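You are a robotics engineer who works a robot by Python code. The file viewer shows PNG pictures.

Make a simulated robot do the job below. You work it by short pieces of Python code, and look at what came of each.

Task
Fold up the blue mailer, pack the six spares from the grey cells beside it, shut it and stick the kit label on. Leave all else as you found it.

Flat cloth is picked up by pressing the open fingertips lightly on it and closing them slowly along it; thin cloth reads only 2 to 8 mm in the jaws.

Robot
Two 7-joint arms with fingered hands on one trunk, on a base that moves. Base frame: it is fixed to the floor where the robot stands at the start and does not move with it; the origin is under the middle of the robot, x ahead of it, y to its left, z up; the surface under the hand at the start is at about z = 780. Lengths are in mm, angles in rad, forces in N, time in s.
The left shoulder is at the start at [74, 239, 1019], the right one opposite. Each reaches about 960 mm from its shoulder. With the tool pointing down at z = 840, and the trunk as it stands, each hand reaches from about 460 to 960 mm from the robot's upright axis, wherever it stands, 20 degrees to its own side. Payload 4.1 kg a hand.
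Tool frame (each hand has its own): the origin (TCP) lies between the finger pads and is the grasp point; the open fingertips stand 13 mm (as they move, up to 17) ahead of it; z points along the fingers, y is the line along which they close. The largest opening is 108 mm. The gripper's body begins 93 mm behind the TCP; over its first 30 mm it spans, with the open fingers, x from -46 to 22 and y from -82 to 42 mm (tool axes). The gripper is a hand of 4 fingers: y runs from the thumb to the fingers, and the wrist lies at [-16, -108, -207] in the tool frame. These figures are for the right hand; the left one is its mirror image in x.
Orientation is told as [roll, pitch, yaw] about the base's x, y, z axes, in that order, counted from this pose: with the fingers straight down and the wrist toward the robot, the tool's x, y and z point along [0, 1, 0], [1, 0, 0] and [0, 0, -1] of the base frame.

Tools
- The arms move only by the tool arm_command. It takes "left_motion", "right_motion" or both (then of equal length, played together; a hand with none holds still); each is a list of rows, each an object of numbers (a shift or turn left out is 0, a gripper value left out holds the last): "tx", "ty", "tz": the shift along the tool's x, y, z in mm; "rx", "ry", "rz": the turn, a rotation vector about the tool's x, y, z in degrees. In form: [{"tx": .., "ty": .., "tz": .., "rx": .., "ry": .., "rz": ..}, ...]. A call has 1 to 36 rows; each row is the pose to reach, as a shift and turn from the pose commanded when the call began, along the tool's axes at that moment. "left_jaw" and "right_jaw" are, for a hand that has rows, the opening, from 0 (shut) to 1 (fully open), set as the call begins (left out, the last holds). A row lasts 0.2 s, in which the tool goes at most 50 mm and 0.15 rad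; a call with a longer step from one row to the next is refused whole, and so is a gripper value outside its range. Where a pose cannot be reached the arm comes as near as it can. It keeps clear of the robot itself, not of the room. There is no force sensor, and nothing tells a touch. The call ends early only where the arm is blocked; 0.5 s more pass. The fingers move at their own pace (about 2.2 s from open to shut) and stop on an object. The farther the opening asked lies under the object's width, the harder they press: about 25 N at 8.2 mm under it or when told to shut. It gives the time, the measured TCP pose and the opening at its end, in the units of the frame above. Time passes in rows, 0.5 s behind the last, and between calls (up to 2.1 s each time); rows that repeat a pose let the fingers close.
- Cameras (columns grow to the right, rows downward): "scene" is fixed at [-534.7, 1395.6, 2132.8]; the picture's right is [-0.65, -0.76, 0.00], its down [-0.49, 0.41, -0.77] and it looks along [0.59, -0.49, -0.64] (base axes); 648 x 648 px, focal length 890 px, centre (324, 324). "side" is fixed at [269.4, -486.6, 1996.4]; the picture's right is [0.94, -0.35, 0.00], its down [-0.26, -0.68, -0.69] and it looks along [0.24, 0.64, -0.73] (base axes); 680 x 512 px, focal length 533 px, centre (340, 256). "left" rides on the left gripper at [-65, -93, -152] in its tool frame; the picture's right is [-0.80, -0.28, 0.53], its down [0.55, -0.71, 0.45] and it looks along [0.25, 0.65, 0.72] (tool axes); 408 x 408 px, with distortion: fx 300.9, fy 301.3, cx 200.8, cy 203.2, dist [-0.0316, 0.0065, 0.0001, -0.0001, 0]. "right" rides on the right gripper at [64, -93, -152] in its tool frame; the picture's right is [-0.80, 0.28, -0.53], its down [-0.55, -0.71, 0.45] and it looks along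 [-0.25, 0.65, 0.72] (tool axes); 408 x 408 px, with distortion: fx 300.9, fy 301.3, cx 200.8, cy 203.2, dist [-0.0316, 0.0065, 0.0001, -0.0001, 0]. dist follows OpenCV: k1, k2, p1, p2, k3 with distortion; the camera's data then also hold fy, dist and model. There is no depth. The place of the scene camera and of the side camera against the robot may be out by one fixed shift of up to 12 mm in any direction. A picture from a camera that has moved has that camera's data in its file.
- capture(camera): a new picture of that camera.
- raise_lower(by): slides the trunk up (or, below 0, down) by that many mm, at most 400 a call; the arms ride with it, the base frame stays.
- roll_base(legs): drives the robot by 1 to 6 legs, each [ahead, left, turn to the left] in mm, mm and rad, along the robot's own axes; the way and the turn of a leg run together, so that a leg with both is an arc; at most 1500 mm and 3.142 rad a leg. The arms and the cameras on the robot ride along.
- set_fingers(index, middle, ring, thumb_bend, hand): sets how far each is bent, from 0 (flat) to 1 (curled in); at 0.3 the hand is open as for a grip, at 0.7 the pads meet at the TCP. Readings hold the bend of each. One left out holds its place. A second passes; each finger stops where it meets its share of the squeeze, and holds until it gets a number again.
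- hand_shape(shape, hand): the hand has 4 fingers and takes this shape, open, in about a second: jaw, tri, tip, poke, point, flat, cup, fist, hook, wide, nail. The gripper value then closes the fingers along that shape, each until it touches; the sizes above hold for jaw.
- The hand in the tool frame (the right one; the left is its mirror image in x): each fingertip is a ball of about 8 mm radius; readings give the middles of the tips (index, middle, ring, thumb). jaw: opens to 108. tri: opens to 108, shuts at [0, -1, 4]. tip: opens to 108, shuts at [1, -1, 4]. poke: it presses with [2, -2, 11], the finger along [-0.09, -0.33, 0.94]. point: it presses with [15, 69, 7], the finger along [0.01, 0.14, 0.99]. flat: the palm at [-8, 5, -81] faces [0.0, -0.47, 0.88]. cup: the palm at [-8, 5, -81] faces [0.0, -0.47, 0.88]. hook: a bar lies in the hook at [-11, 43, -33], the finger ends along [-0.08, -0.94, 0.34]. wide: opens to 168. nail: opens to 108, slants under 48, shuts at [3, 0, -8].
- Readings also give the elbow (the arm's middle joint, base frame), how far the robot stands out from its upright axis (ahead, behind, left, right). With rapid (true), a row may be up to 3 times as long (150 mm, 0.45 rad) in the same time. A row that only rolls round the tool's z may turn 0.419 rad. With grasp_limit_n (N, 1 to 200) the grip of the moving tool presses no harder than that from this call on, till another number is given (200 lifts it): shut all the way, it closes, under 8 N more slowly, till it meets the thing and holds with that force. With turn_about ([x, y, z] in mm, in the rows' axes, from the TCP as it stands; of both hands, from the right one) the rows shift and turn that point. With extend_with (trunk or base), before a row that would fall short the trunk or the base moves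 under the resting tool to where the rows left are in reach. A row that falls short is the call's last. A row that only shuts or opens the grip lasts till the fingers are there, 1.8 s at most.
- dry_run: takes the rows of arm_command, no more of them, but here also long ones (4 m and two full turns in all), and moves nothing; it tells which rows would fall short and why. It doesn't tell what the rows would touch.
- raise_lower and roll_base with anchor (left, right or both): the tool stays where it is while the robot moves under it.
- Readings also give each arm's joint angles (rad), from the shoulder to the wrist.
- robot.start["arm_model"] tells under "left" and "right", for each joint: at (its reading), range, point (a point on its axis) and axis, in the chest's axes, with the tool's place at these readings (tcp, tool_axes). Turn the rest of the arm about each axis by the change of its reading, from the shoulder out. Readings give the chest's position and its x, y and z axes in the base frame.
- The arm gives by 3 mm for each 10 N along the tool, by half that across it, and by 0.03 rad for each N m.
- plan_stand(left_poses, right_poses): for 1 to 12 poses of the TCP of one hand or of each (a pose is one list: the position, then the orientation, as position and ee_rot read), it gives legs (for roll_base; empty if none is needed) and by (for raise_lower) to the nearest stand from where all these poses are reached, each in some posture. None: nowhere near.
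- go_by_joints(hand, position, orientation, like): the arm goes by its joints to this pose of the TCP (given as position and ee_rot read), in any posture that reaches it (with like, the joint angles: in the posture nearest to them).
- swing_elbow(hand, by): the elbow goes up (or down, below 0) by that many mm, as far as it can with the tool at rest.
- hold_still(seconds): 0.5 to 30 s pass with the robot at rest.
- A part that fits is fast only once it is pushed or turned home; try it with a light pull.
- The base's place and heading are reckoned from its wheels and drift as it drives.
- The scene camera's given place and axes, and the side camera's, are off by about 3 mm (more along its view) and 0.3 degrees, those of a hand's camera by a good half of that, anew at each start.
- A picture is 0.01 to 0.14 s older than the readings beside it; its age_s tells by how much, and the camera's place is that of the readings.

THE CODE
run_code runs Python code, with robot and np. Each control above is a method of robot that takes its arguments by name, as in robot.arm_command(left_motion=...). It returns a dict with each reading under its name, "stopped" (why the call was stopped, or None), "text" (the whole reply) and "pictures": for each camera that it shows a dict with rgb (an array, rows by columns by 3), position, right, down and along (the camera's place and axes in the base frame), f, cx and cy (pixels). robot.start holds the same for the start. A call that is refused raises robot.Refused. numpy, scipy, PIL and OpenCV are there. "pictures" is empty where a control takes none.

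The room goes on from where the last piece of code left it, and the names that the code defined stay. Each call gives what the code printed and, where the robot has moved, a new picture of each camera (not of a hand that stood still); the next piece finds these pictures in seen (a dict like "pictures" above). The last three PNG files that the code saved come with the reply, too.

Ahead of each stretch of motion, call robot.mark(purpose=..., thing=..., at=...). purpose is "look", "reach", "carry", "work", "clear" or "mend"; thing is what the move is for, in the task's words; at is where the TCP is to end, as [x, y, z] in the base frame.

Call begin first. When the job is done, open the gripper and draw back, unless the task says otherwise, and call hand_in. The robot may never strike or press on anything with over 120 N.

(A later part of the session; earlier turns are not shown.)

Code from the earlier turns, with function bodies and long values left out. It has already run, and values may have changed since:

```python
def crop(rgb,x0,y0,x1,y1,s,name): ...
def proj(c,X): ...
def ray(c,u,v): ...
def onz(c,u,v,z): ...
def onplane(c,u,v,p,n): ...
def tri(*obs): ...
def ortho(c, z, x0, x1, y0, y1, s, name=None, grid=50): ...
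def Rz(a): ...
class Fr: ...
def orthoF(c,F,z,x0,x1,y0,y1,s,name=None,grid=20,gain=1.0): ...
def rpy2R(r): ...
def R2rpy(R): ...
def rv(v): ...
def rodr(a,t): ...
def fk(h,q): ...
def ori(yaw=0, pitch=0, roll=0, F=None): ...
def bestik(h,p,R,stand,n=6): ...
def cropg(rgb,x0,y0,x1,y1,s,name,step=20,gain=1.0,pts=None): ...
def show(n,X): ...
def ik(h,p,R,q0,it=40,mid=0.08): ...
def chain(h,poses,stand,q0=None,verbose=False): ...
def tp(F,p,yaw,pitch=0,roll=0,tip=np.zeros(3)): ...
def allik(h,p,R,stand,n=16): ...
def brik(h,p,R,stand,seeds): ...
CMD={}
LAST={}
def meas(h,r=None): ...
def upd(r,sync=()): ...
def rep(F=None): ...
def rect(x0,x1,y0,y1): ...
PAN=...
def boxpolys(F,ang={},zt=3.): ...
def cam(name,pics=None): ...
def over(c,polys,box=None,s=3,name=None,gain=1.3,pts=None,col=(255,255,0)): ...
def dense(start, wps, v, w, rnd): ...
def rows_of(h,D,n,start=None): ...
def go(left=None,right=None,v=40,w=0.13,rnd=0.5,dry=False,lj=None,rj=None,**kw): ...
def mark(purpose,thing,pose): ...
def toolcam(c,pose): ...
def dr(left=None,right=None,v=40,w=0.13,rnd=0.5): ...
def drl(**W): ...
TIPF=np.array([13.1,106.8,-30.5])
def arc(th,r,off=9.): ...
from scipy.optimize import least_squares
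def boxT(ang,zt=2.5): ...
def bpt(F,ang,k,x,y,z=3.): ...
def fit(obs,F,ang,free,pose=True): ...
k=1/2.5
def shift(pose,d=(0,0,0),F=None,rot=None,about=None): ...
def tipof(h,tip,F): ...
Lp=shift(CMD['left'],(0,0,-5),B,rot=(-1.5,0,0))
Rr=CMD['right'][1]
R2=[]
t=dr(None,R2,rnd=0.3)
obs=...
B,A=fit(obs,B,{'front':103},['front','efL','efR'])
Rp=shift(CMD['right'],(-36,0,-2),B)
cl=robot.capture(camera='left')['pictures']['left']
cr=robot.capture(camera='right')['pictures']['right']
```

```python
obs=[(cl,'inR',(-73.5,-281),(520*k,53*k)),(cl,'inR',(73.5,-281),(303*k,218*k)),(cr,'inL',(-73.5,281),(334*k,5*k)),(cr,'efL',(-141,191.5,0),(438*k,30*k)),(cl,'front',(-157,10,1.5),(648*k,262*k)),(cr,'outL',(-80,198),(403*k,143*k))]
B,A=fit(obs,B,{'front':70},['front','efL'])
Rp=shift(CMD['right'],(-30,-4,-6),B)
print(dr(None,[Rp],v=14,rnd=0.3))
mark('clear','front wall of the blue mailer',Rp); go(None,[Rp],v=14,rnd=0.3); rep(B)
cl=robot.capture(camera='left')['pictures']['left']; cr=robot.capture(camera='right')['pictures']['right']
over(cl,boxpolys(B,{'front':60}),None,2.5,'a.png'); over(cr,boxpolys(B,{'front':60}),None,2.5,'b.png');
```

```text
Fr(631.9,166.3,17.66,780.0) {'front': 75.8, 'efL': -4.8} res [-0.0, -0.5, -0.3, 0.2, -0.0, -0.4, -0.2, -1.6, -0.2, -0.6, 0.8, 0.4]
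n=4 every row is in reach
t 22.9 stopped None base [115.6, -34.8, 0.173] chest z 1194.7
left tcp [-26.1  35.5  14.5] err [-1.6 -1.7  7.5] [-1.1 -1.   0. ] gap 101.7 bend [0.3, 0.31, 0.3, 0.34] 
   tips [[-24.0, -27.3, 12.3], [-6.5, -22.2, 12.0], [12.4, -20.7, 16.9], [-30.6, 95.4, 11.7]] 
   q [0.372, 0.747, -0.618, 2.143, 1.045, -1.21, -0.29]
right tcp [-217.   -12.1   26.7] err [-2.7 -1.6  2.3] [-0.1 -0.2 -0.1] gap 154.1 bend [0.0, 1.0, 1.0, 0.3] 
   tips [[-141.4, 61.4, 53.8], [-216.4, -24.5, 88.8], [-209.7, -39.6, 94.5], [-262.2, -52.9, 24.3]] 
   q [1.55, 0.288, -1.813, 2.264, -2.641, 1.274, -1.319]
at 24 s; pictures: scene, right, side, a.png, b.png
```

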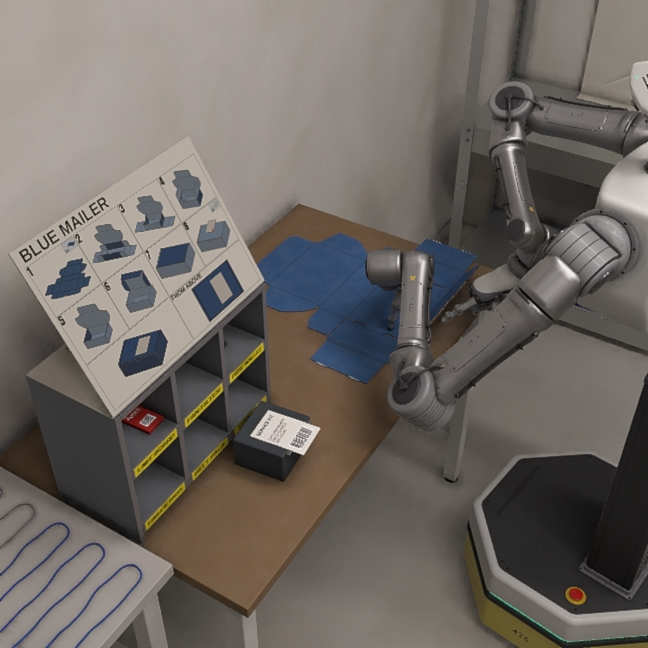

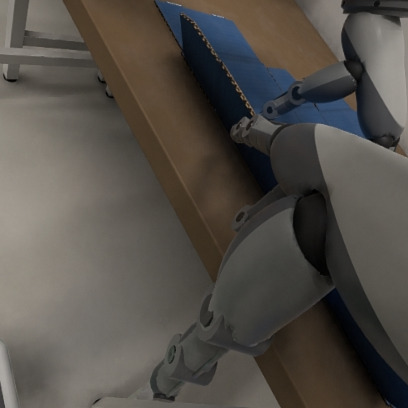

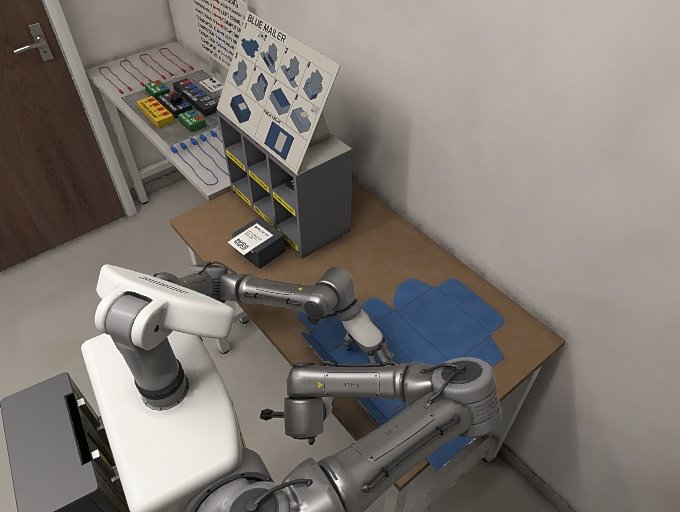

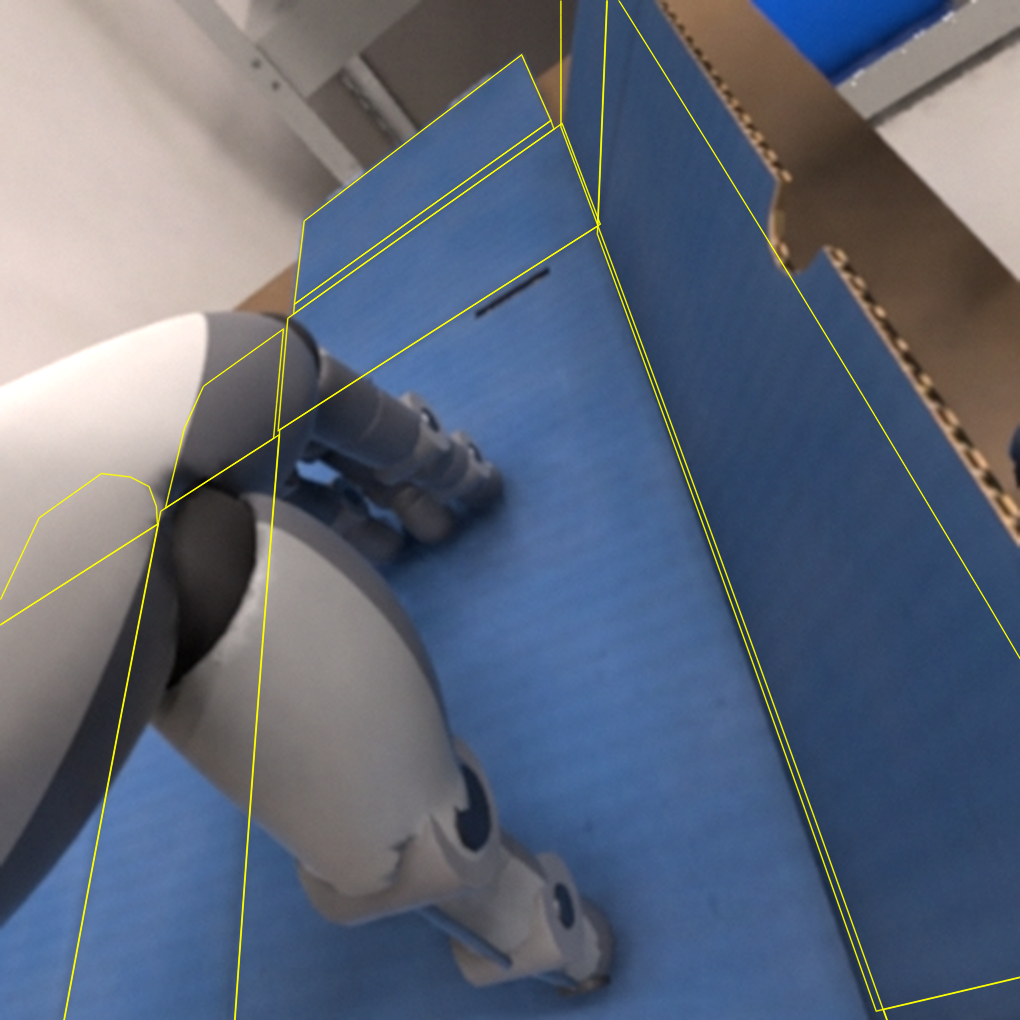

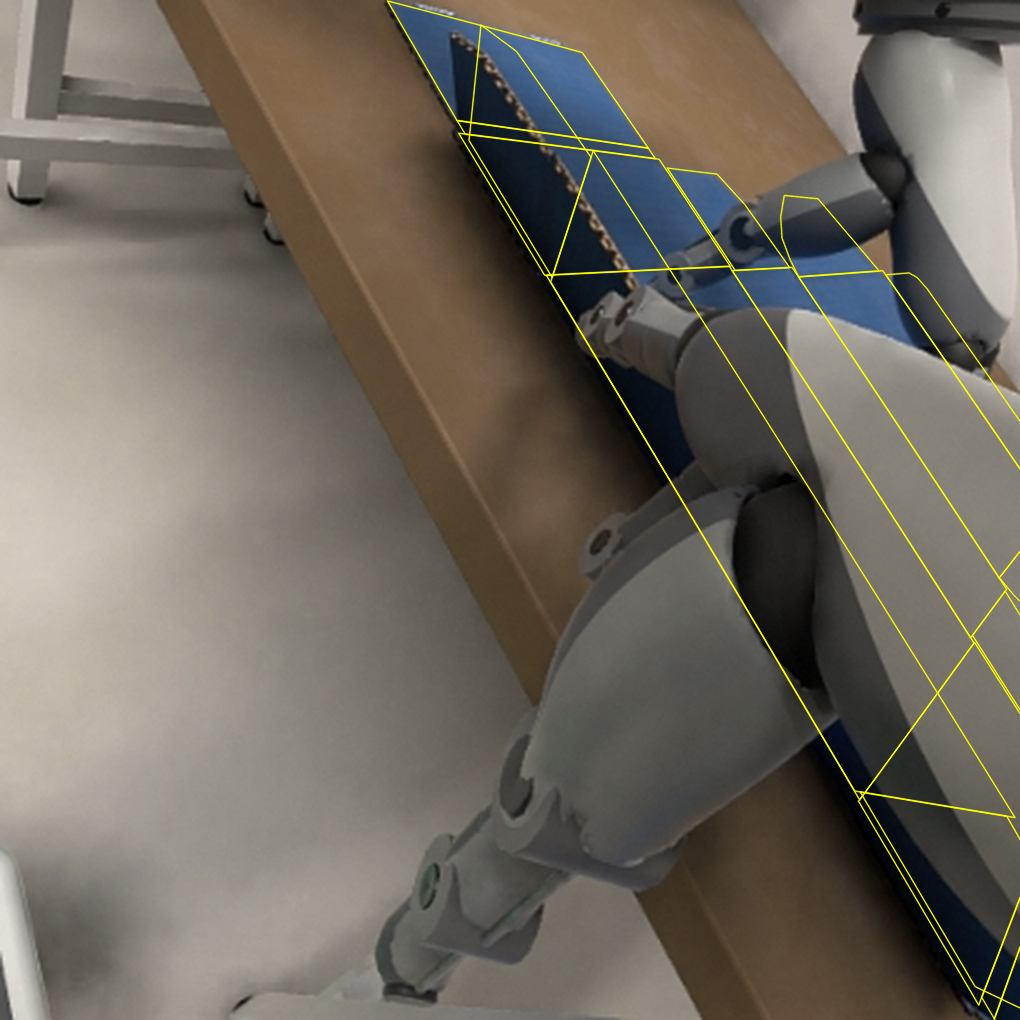

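```python
obs=[(cl,'inR',(-73.5,-281),(521*k,55*k)),(cl,'inR',(73.5,-281),(304*k,220*k)),(cr,'inL',(-73.5,281),(388*k,2*k)),(cr,'efL',(-141,191.5,1.5),(453*k,35*k)),(cl,'front',(-157,10,3),(825*k,248*k)),(cr,'outL',(-80,198),(457*k,131*k))]
B,A=fit(obs,B,{'front':55},['front'])
Lw=[shift(CMD['left'],(4,0,17),B),tp(B,[25,45,24],-90,-2.5),(*tp(B,[25,45,7],-90,-2.5),10)]
R2=[]
for th,r_,pt in [(60,64,0),(75,64,-2),(90,64,-5),(105,64,-8),(118,64,-11),(131,64,-13),(143,64,-15)]:
    a,z=arc(th,r_,6); R2.append((*tp(B,(-79+a,45,z),36,pt,0,TIPF),14))
t=dr(Lw,R2,rnd=0.3); print(t)
if 'every row' in t:
    mark('reach','blue mailer',Lw[-1]); go(Lw,None,v=20,rnd=0.3)
    mark('work','front wall of the blue mailer',R2[-1]); go(None,R2,rnd=0.3); rep(B)
    cl=robot.capture(camera='left')['pictures']['left']; cr=robot.capture(camera='right')['pictures']['right']
    over(cl,boxpolys(B,{'front':143}),None,2.5,'a.png'); over(cr,boxpolys(B,{'front':143}),None,2.5,'b.png')
```

```text
Fr(632.7,167.7,17.47,780.0) {'front': 51.2} res [0.1, 0.3, -0.3, 0.8, 0.6, -1.2, 1.0, -0.9, 0.7, -2.3, 1.2, -0.1]
n=10 every row is in reach
t 28.8 stopped None base [115.6, -34.8, 0.173] chest z 1193.2
left tcp [24.5 44.  14.6] err [-0.5 -1.   7.6] [-2.1 -0.8 -0. ] gap 105.6 bend [0.3, 0.28, 0.3, 0.31] 
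   tips [[15.5, -18.1, 10.0], [35.2, -22.0, 11.5], [52.4, -18.2, 14.9], [32.7, 106.0, 13.2]] 
   q [0.529, 0.747, -0.62, 1.936, 1.267, -1.267, -0.564]
right tcp [-117.   -30.7   47.1] err [-3.4  0.2  4.1] [ 0.5 -0.3  0.8] gap 156.1 bend [0.0, 1.0, 1.0, 0.3] 
   tips [[-35.8, 44.6, 48.6], [-103.3, -34.0, 108.9], [-95.1, -48.1, 115.1], [-160.6, -71.3, 59.9]] 
   q [1.784, 0.384, -1.934, 1.862, -2.012, 0.717, -1.822]
at 29 s; pictures: scene, right, left, side, a.png, b.png
```

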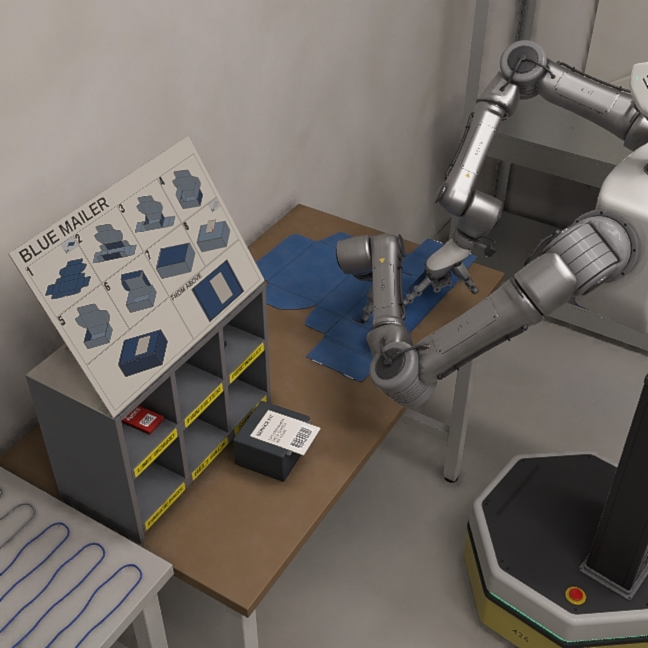

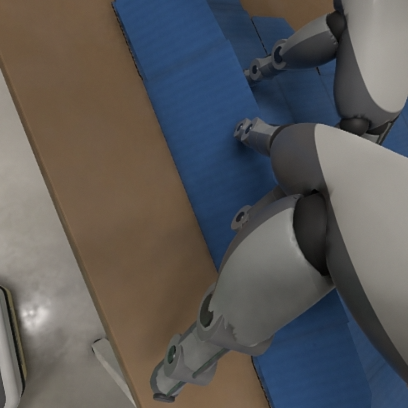

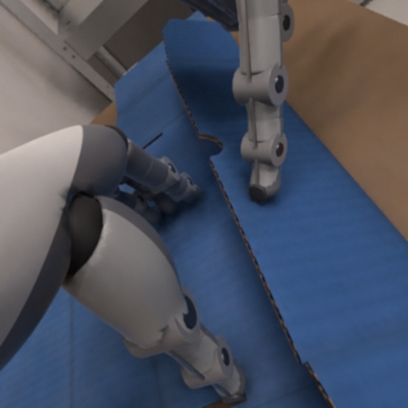

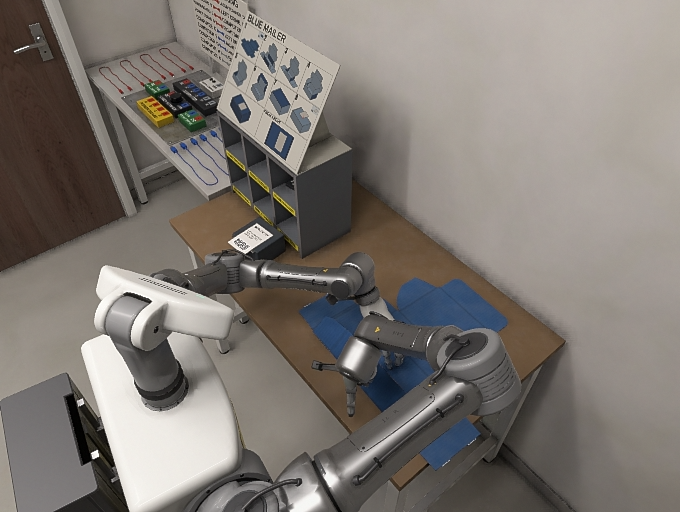

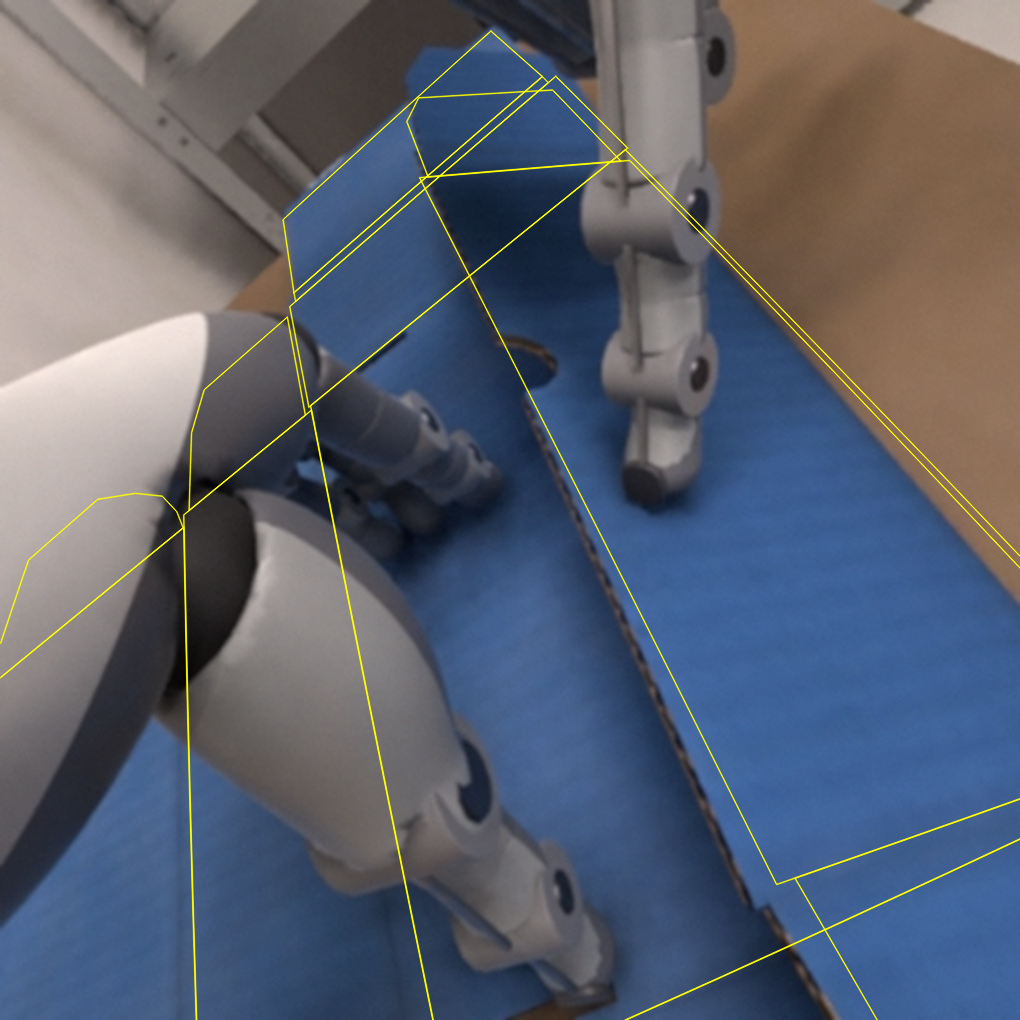

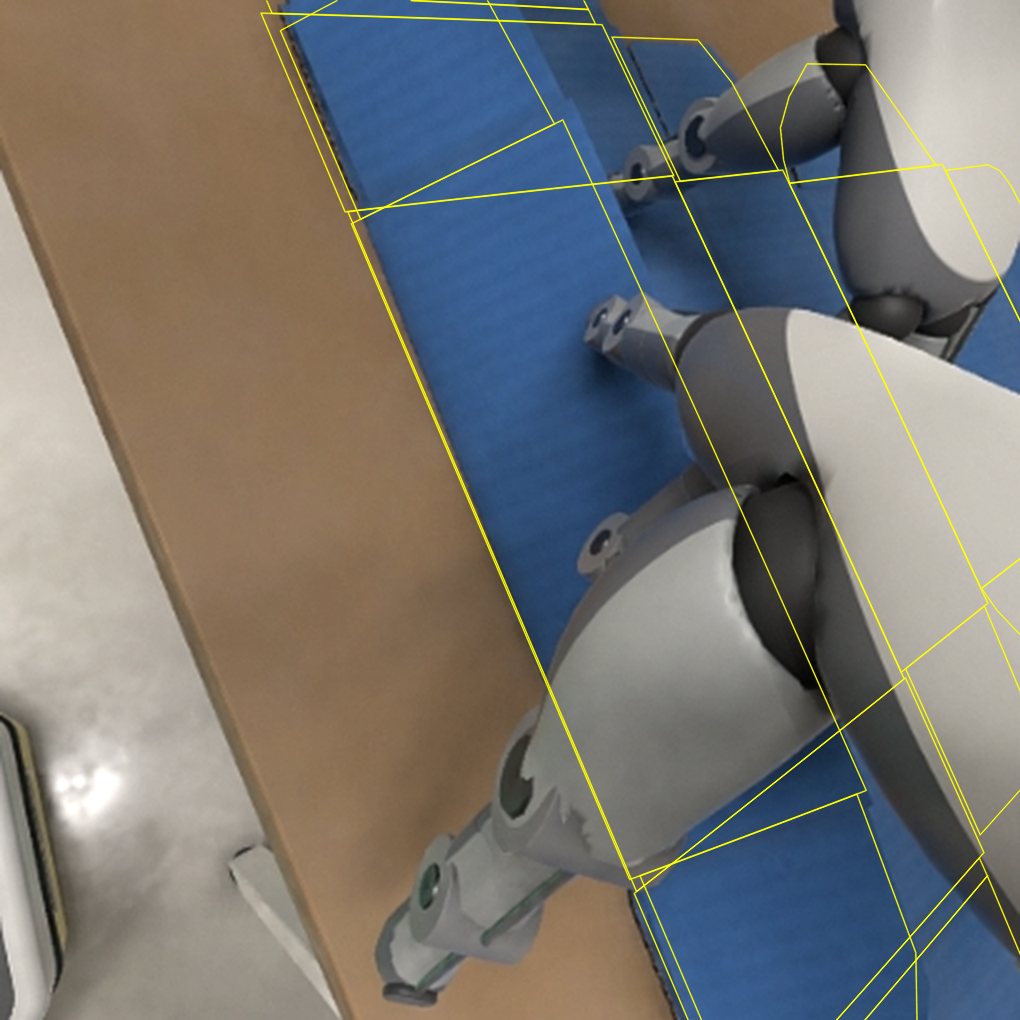

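```python
obs=[(cl,'inR',(-73.5,-281),(490*k,31*k)),(cl,'inR',(73.5,-281),(283*k,218*k)),(cl,'front',(-157,116.5,1.5),(752*k,907*k)),(cl,'front',(-157,10,1.5),(527*k,400*k)),(cl,'efR',(-141,-191.5,0),(425*k,47*k)),(cr,'front',(-157,116.5,0),(573*k,99*k)),(cr,'front',(-157,-116.5,0),(873*k,805*k)),(cr,'ebL',(82.5,191.5),(630*k,41*k))]
B,A=fit(obs,B,{'front':140},['front','efR'])
R2=[]
for th,r_,pt in [(125,66,-13),(105,66,-10),(85,66,-8),(66,70,-6)]:
    a,z=arc(th,r_,10); R2.append((*tp(B,(-79+a,40,z),38,pt,0,TIPF),20))
t=dr(None,R2,rnd=0.3); print(t)
if 'every row' in t:
    mark('clear','front wall of the blue mailer',R2[-1]); go(None,R2,rnd=0.3); rep(B)
    cl=robot.capture(camera='left')['pictures']['left']; cr=robot.capture(camera='right')['pictures']['right']
    over(cl,boxpolys(B,{'front':85}),None,2.5,'a.png'); over(cr,boxpolys(B,{'front':85}),None,2.5,'b.png')
```

```text
Fr(637.0,170.4,16.10,780.0) {'front': 138.2, 'efR': -9.0} res [2.2, -0.5, 0.9, -0.6, 0.2, -1.0, -0.6, -0.1, -1.6, -0.1, 1.0, -0.1, 1.4, -4.4, -1.3, -1.1]
n=6 every row is in reach
t 30.5 stopped None base [115.6, -34.8, 0.173] chest z 1192.2
left tcp [19.4 41.4 15.3] err [ 0.3 -2.7  8.3] [-2.2 -1.1  0.3] gap 105.6 bend [0.3, 0.29, 0.3, 0.31] 
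   tips [[12.2, -20.9, 10.8], [31.0, -21.6, 11.2], [49.1, -19.9, 15.8], [25.8, 103.7, 13.9]] 
   q [0.527, 0.745, -0.62, 1.939, 1.262, -1.264, -0.557]
right tcp [-194.6  -38.5   44.5] err [ 0.2 -0.9  2.3] [-0.2 -0.  -0.1] gap 155.3 bend [0.0, 1.0, 1.0, 0.3] 
   tips [[-117.1, 38.7, 60.9], [-188.3, -46.8, 107.0], [-180.5, -61.3, 113.0], [-238.4, -80.6, 48.6]] 
   q [1.679, 0.374, -1.831, 2.196, -2.435, 1.056, -1.414]
at 30 s; pictures: scene, right, side, a.png, b.png
```

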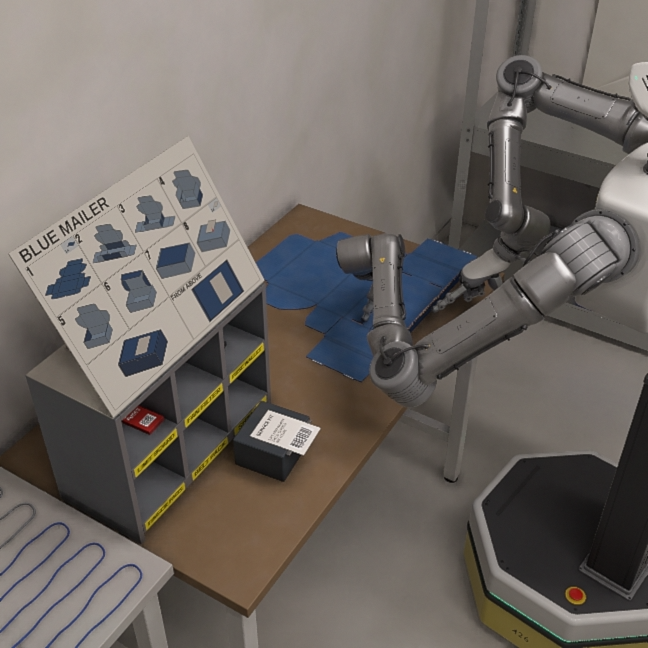

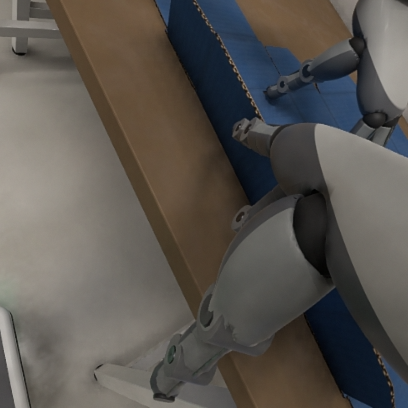

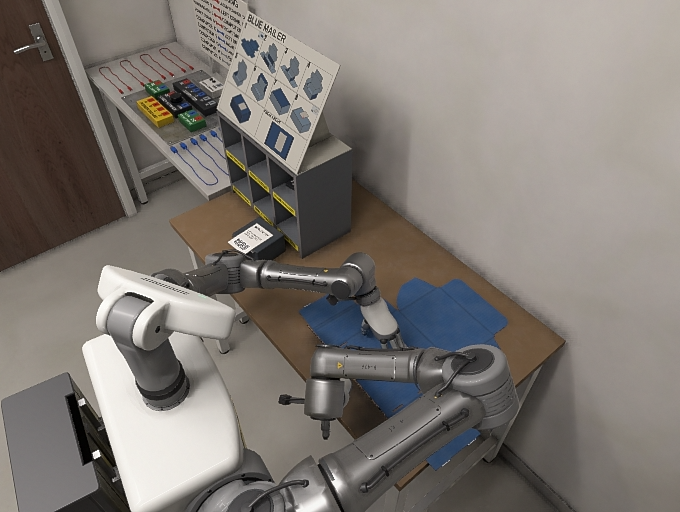

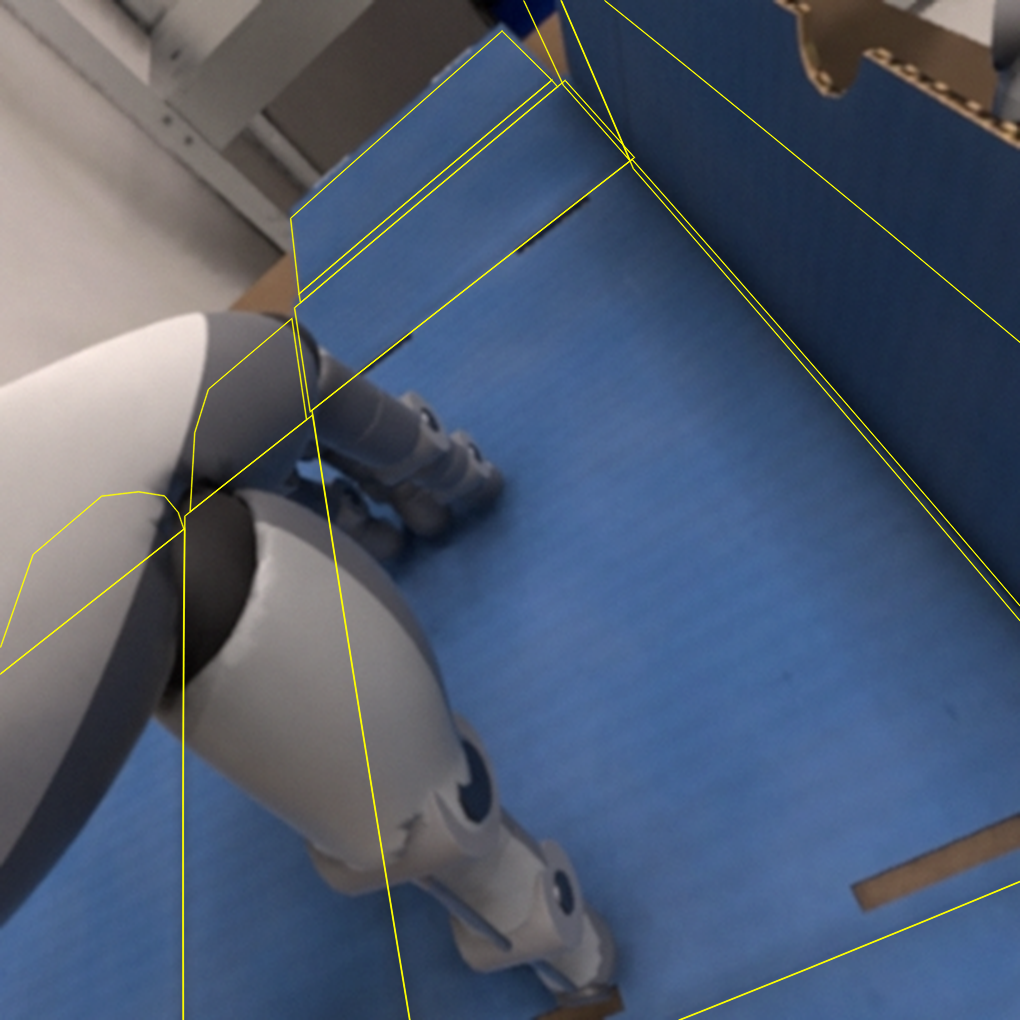

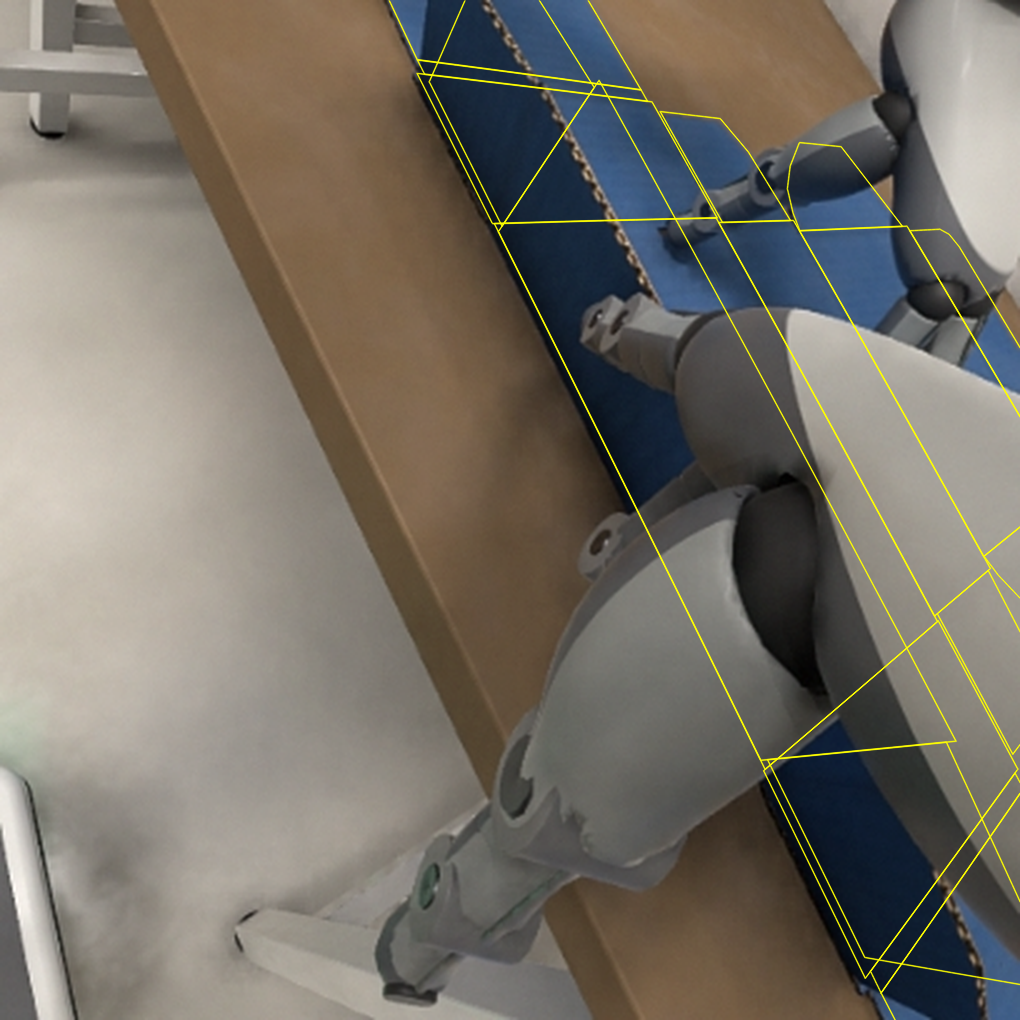

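```python
obs=[(cl,'inR',(-73.5,-281),(500*k,22*k)),(cl,'inR',(73.5,-281),(290*k,210*k)),(cl,'front',(-157,10,3),(866*k,54*k)),(cl,'front',(-157,-10,3),(797*k,12*k)),(cl,'floor',(-58,110.5),(1050*k,802*k)),(cl,'floor',(-26,110.5),(851*k,887*k)),(cr,'outL',(-80,198),(415*k,74*k)),(cr,'front',(-157,116.5,1.5),(545*k,88*k)),(cr,'ebL',(82.5,191.5),(662*k,112*k))]
obs.pop(4)
B,A=fit(obs,B,{'front':70},['front'])
rep(B)
over(cam('side'),boxpolys(B,A),(270,250,570,500),3.5,'c.png');over(cam('scene'),boxpolys(B,A),(250,200,520,420),4,'b.png')
cropg(cr['rgb'],200,80,300,180,8,'a.png',step=0,gain=2);
```

```text
Fr(636.5,168.9,15.88,780.0) {'front': 69.8} res [1.8, 2.3, 1.1, 1.9, -0.7, 0.3, 1.6, 2.0, 0.4, -2.5, 1.0, 0.3, -0.3, -0.3, -0.5, 0.7]
t 30.5 stopped None base [115.6, -34.8, 0.173] chest z 1192.2
left tcp [20.1 42.9 15.3] err [ 0.3 -2.7  8.3] [-2.2 -1.1  0.3] gap 105.6 bend [0.3, 0.29, 0.3, 0.31] 
   tips [[13.1, -19.5, 10.8], [32.0, -20.1, 11.2], [50.0, -18.4, 15.8], [26.2, 105.1, 13.9]] 
   q [0.527, 0.745, -0.62, 1.939, 1.262, -1.264, -0.557]
right tcp [-193.6  -37.9   44.5] err [ 0.2 -0.9  2.3] [-0.2 -0.  -0.1] gap 155.3 bend [0.0, 1.0, 1.0, 0.3] 
   tips [[-116.4, 39.6, 60.9], [-187.2, -46.2, 107.0], [-179.4, -60.6, 113.0], [-237.2, -80.2, 48.6]] 
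   q [1.679, 0.374, -1.831, 2.196, -2.435, 1.056, -1.414]
at 30 s; pictures: c.png, b.png, a.png
```

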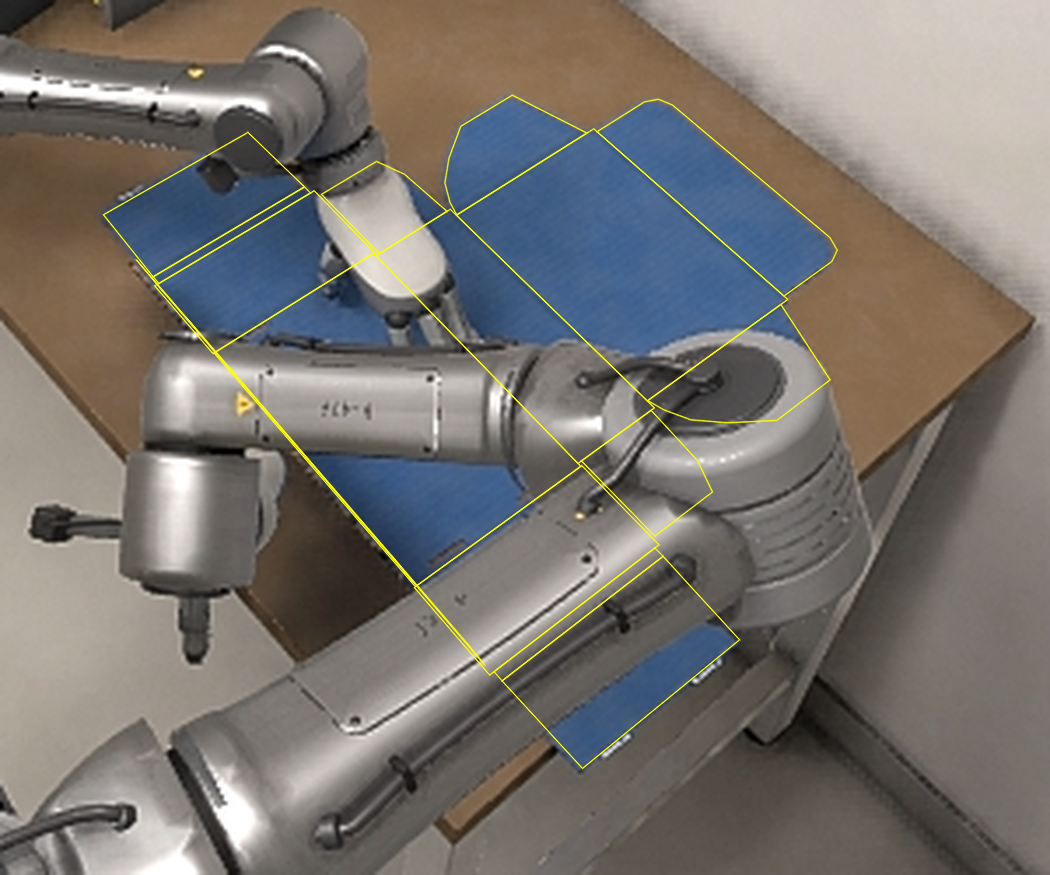

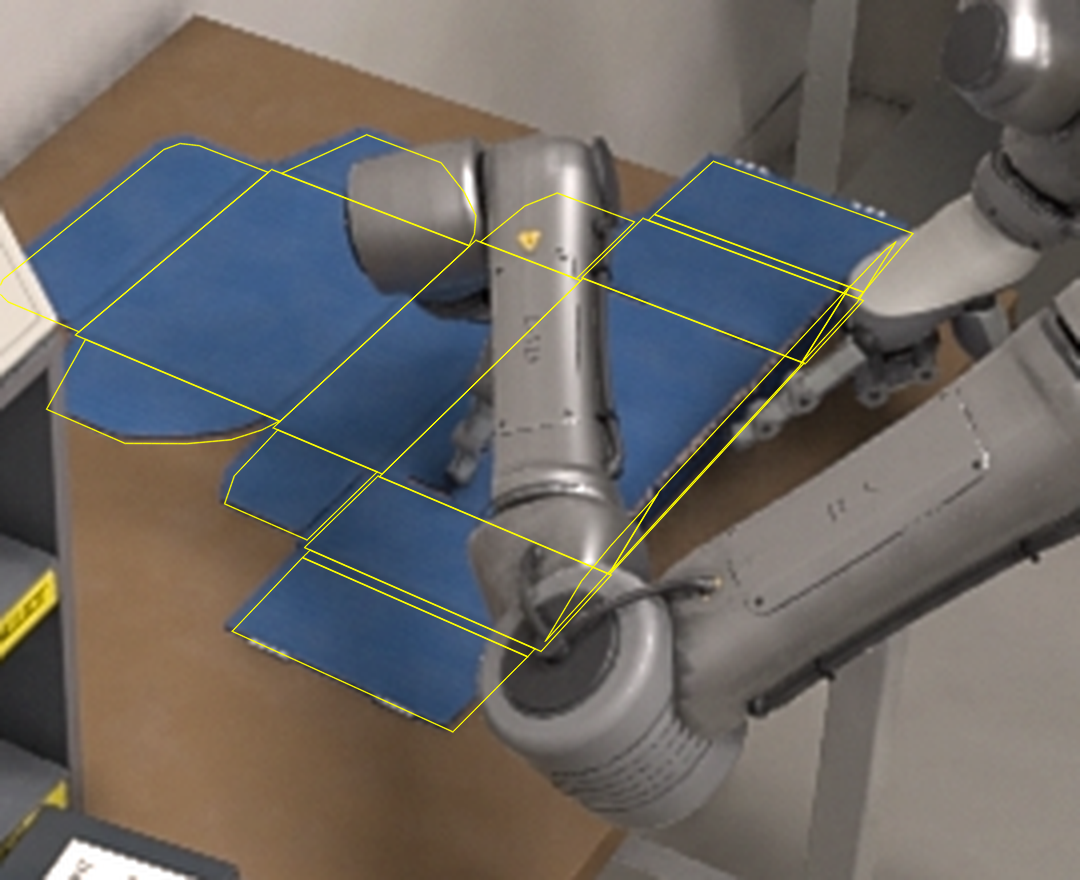

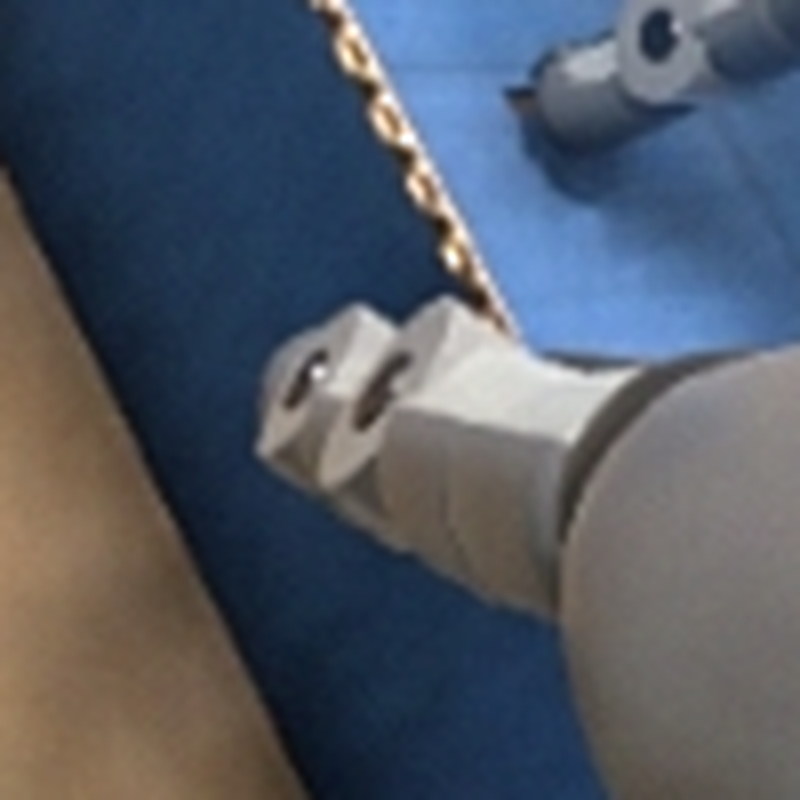

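```python
def tipm(h,i,F):
    p,R=meas(h); return F.l(p+R@np.array(LAST['r'][h+'_fingertips'][i]))
def FW(L,off=6,v=16): 
    out=[]
    for th,r_,pt in L:
        a,z=arc(th,r_,off); out.append((*tp(B,(-79+a,40,z),38,pt,0,TIPF),v))
    return out
R2=FW([(85,64,-8),(105,64,-11),(125,64,-15),(140,64,-18),(155,64,-21)])
t=dr(None,R2+FW([(172,64,-23)]),rnd=0.3); print(t)
if 'every row' in t:
    mark('work','front wall of the blue mailer',R2[-1]); go(None,R2,rnd=0.3)
    lag=tipm('right',0,B)-tipof('right',TIPF,B); print('lag',lag.round(1),tipm('right',0,B).round(1))
    if np.linalg.norm(lag)<10:
        go(None,FW([(172,64,-23)],v=7),rnd=0.3)
        lag=tipm('right',0,B)-tipof('right',TIPF,B); print('lag',lag.round(1),tipm('right',0,B).round(1))
    rep(B)
    cl=robot.capture(camera='left')['pictures']['left']; cr=robot.capture(camera='right')['pictures']['right']
    over(cl,boxpolys(B,{'front':165}),None,2.5,'a.png'); over(cr,boxpolys(B,{'front':165}),None,2.5,'b.png')
```

```text
n=9 every row is in reach
lag [-2.   7.5 13.3] [-25.5  47.5  47.3]
t 32.6 stopped None base [115.5, -34.8, 0.173] chest z 1195.4
left tcp [19.8 43.1 16.8] err [ 0.  -2.5  9.8] [-1.8 -1.1  0.2] gap 102.6 bend [0.3, 0.35, 0.3, 0.31] 
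   tips [[12.7, -19.2, 12.0], [32.1, -9.9, 11.3], [49.6, -18.2, 16.9], [24.4, 103.9, 15.9]] 
   q [0.527, 0.744, -0.623, 1.932, 1.258, -1.264, -0.564]
right tcp [-105.6  -36.9   49.6] err [-2.9  1.6  5.8] [ 1.5 -1.5  0.9] gap 162.1 bend [0.0, 1.0, 1.0, 0.3] 
   tips [[-25.5, 47.5, 47.3], [-88.0, -36.7, 110.5], [-78.9, -50.3, 116.8], [-146.7, -78.3, 66.9]] 
   q [1.805, 0.368, -1.983, 1.749, -1.778, 0.656, -2.049]
at 33 s; pictures: scene, right, left, side, a.png, b.png
```

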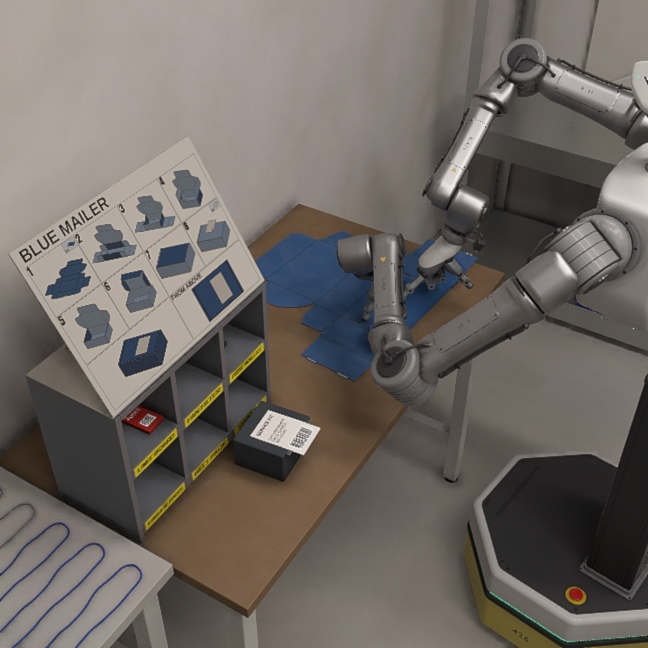

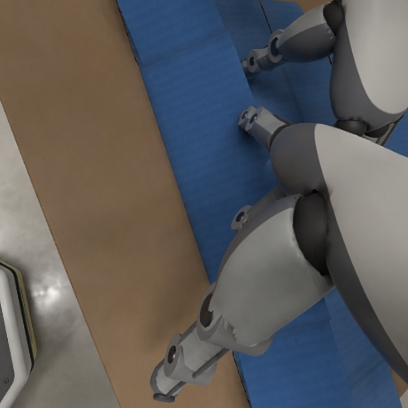

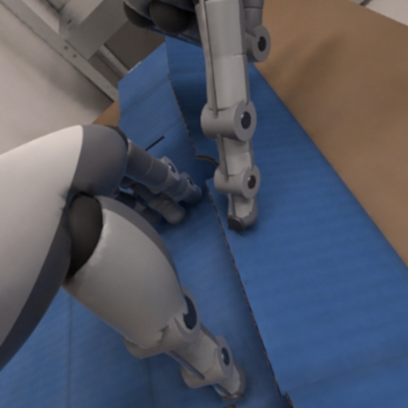

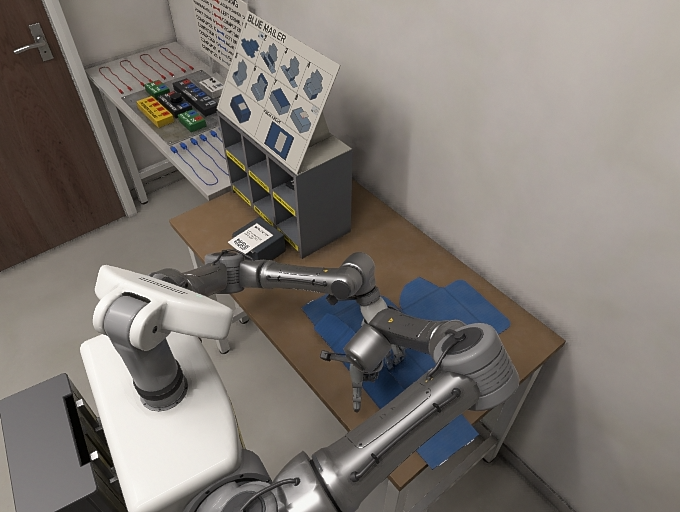

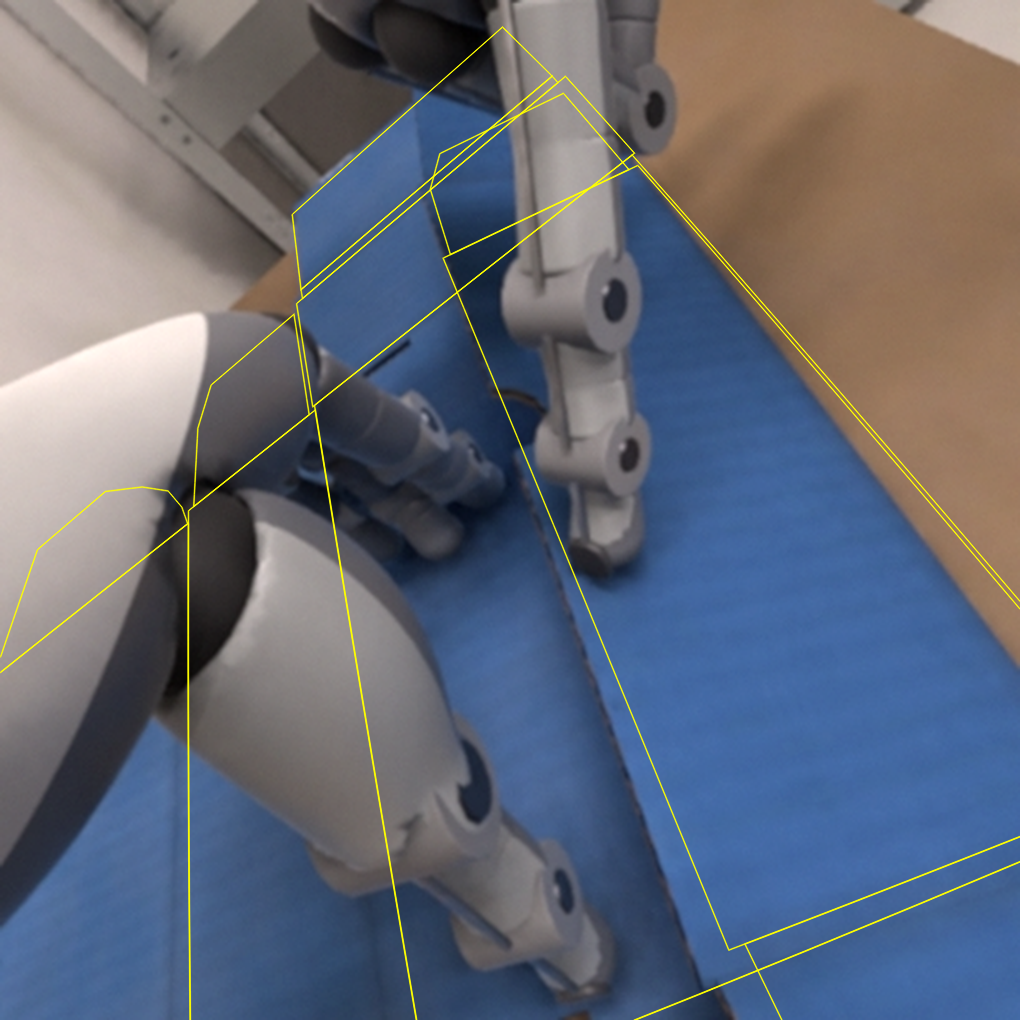

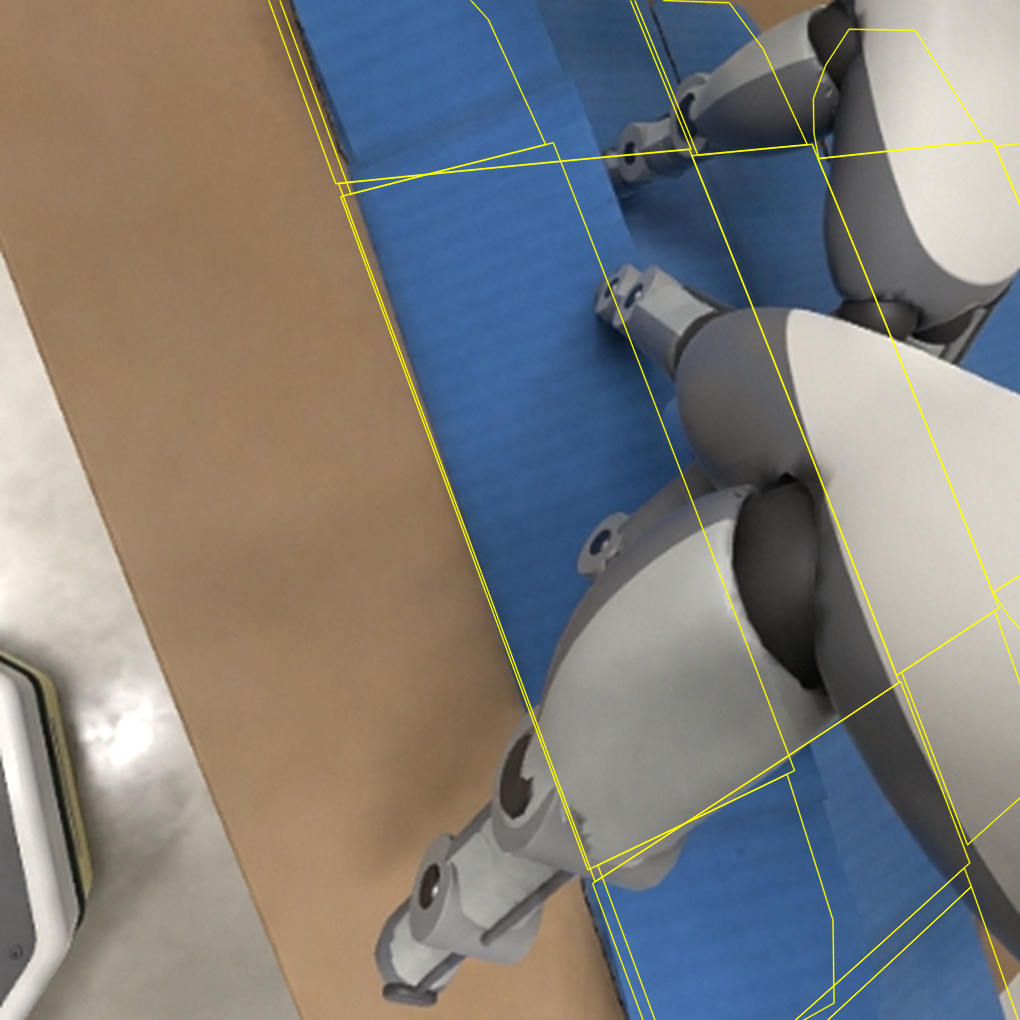

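```python
obs=[(cl,'inR',(73.5,-281),(297*k,206*k)),(cl,'front',(-157,116.5,1.5),(700*k,990*k)),(cl,'front',(-157,10,1.5),(517*k,452*k)),(cr,'front',(-157,116.5,0),(570*k,78*k)),(cr,'front',(-157,-116.5,0),(828*k,802*k)),(cr,'ebL',(82.5,191.5),(652*k,2*k)),(cr,'floor',(-79,119.5,0),(351*k,166*k)),(cl,'floor',(26,-113),(408*k,343*k))]
B,A=fit(obs,B,{'front':145},['front'])
R2=FW([(130,66,-17),(105,68,-12),(80,72,-8),(58,85,-6)],off=12,v=25)
t=dr(None,R2,rnd=0.3); print(t)
if 'every row' in t:
    mark('clear','front wall of the blue mailer',R2[-1]); go(None,R2,rnd=0.3); rep(B)
    cl=robot.capture(camera='left')['pictures']['left']; cr=robot.capture(camera='right')['pictures']['right']
    over(cl,boxpolys(B,{'front':72}),None,2.5,'a.png'); over(cr,boxpolys(B,{'front':72}),None,2.5,'b.png')
```

```text
Fr(639.7,173.8,13.76,780.0) {'front': 144.7} res [1.3, 0.9, 0.7, -3.9, 0.7, 0.3, 2.7, -0.4, 0.4, -5.8, 0.5, -1.5, 1.2, 0.6, 2.5, -0.1]
n=7 every row is in reach
t 34.5 stopped None base [115.5, -34.8, 0.173] chest z 1193.3
left tcp [12.9 43.4 14.6] err [-0.9  1.1  7.6] [-2. -1.  0.] gap 105.5 bend [0.3, 0.28, 0.3, 0.31] 
   tips [[7.9, -19.1, 10.0], [25.6, -20.4, 10.2], [44.8, -16.8, 14.8], [15.4, 104.4, 13.5]] 
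   q [0.529, 0.749, -0.62, 1.939, 1.265, -1.269, -0.562]
right tcp [-214.7  -36.3   50.9] err [-2.3  1.3  2.8] [-0.2 -0.2  0. ] gap 154.0 bend [0.0, 1.0, 1.0, 0.3] 
   tips [[-139.0, 39.1, 66.1], [-208.5, -44.5, 113.4], [-200.7, -59.0, 119.4], [-258.4, -78.5, 55.0]] 
   q [1.744, 0.29, -1.845, 2.217, -2.423, 1.101, -1.267]
at 35 s; pictures: scene, right, left, side, a.png, b.png
```

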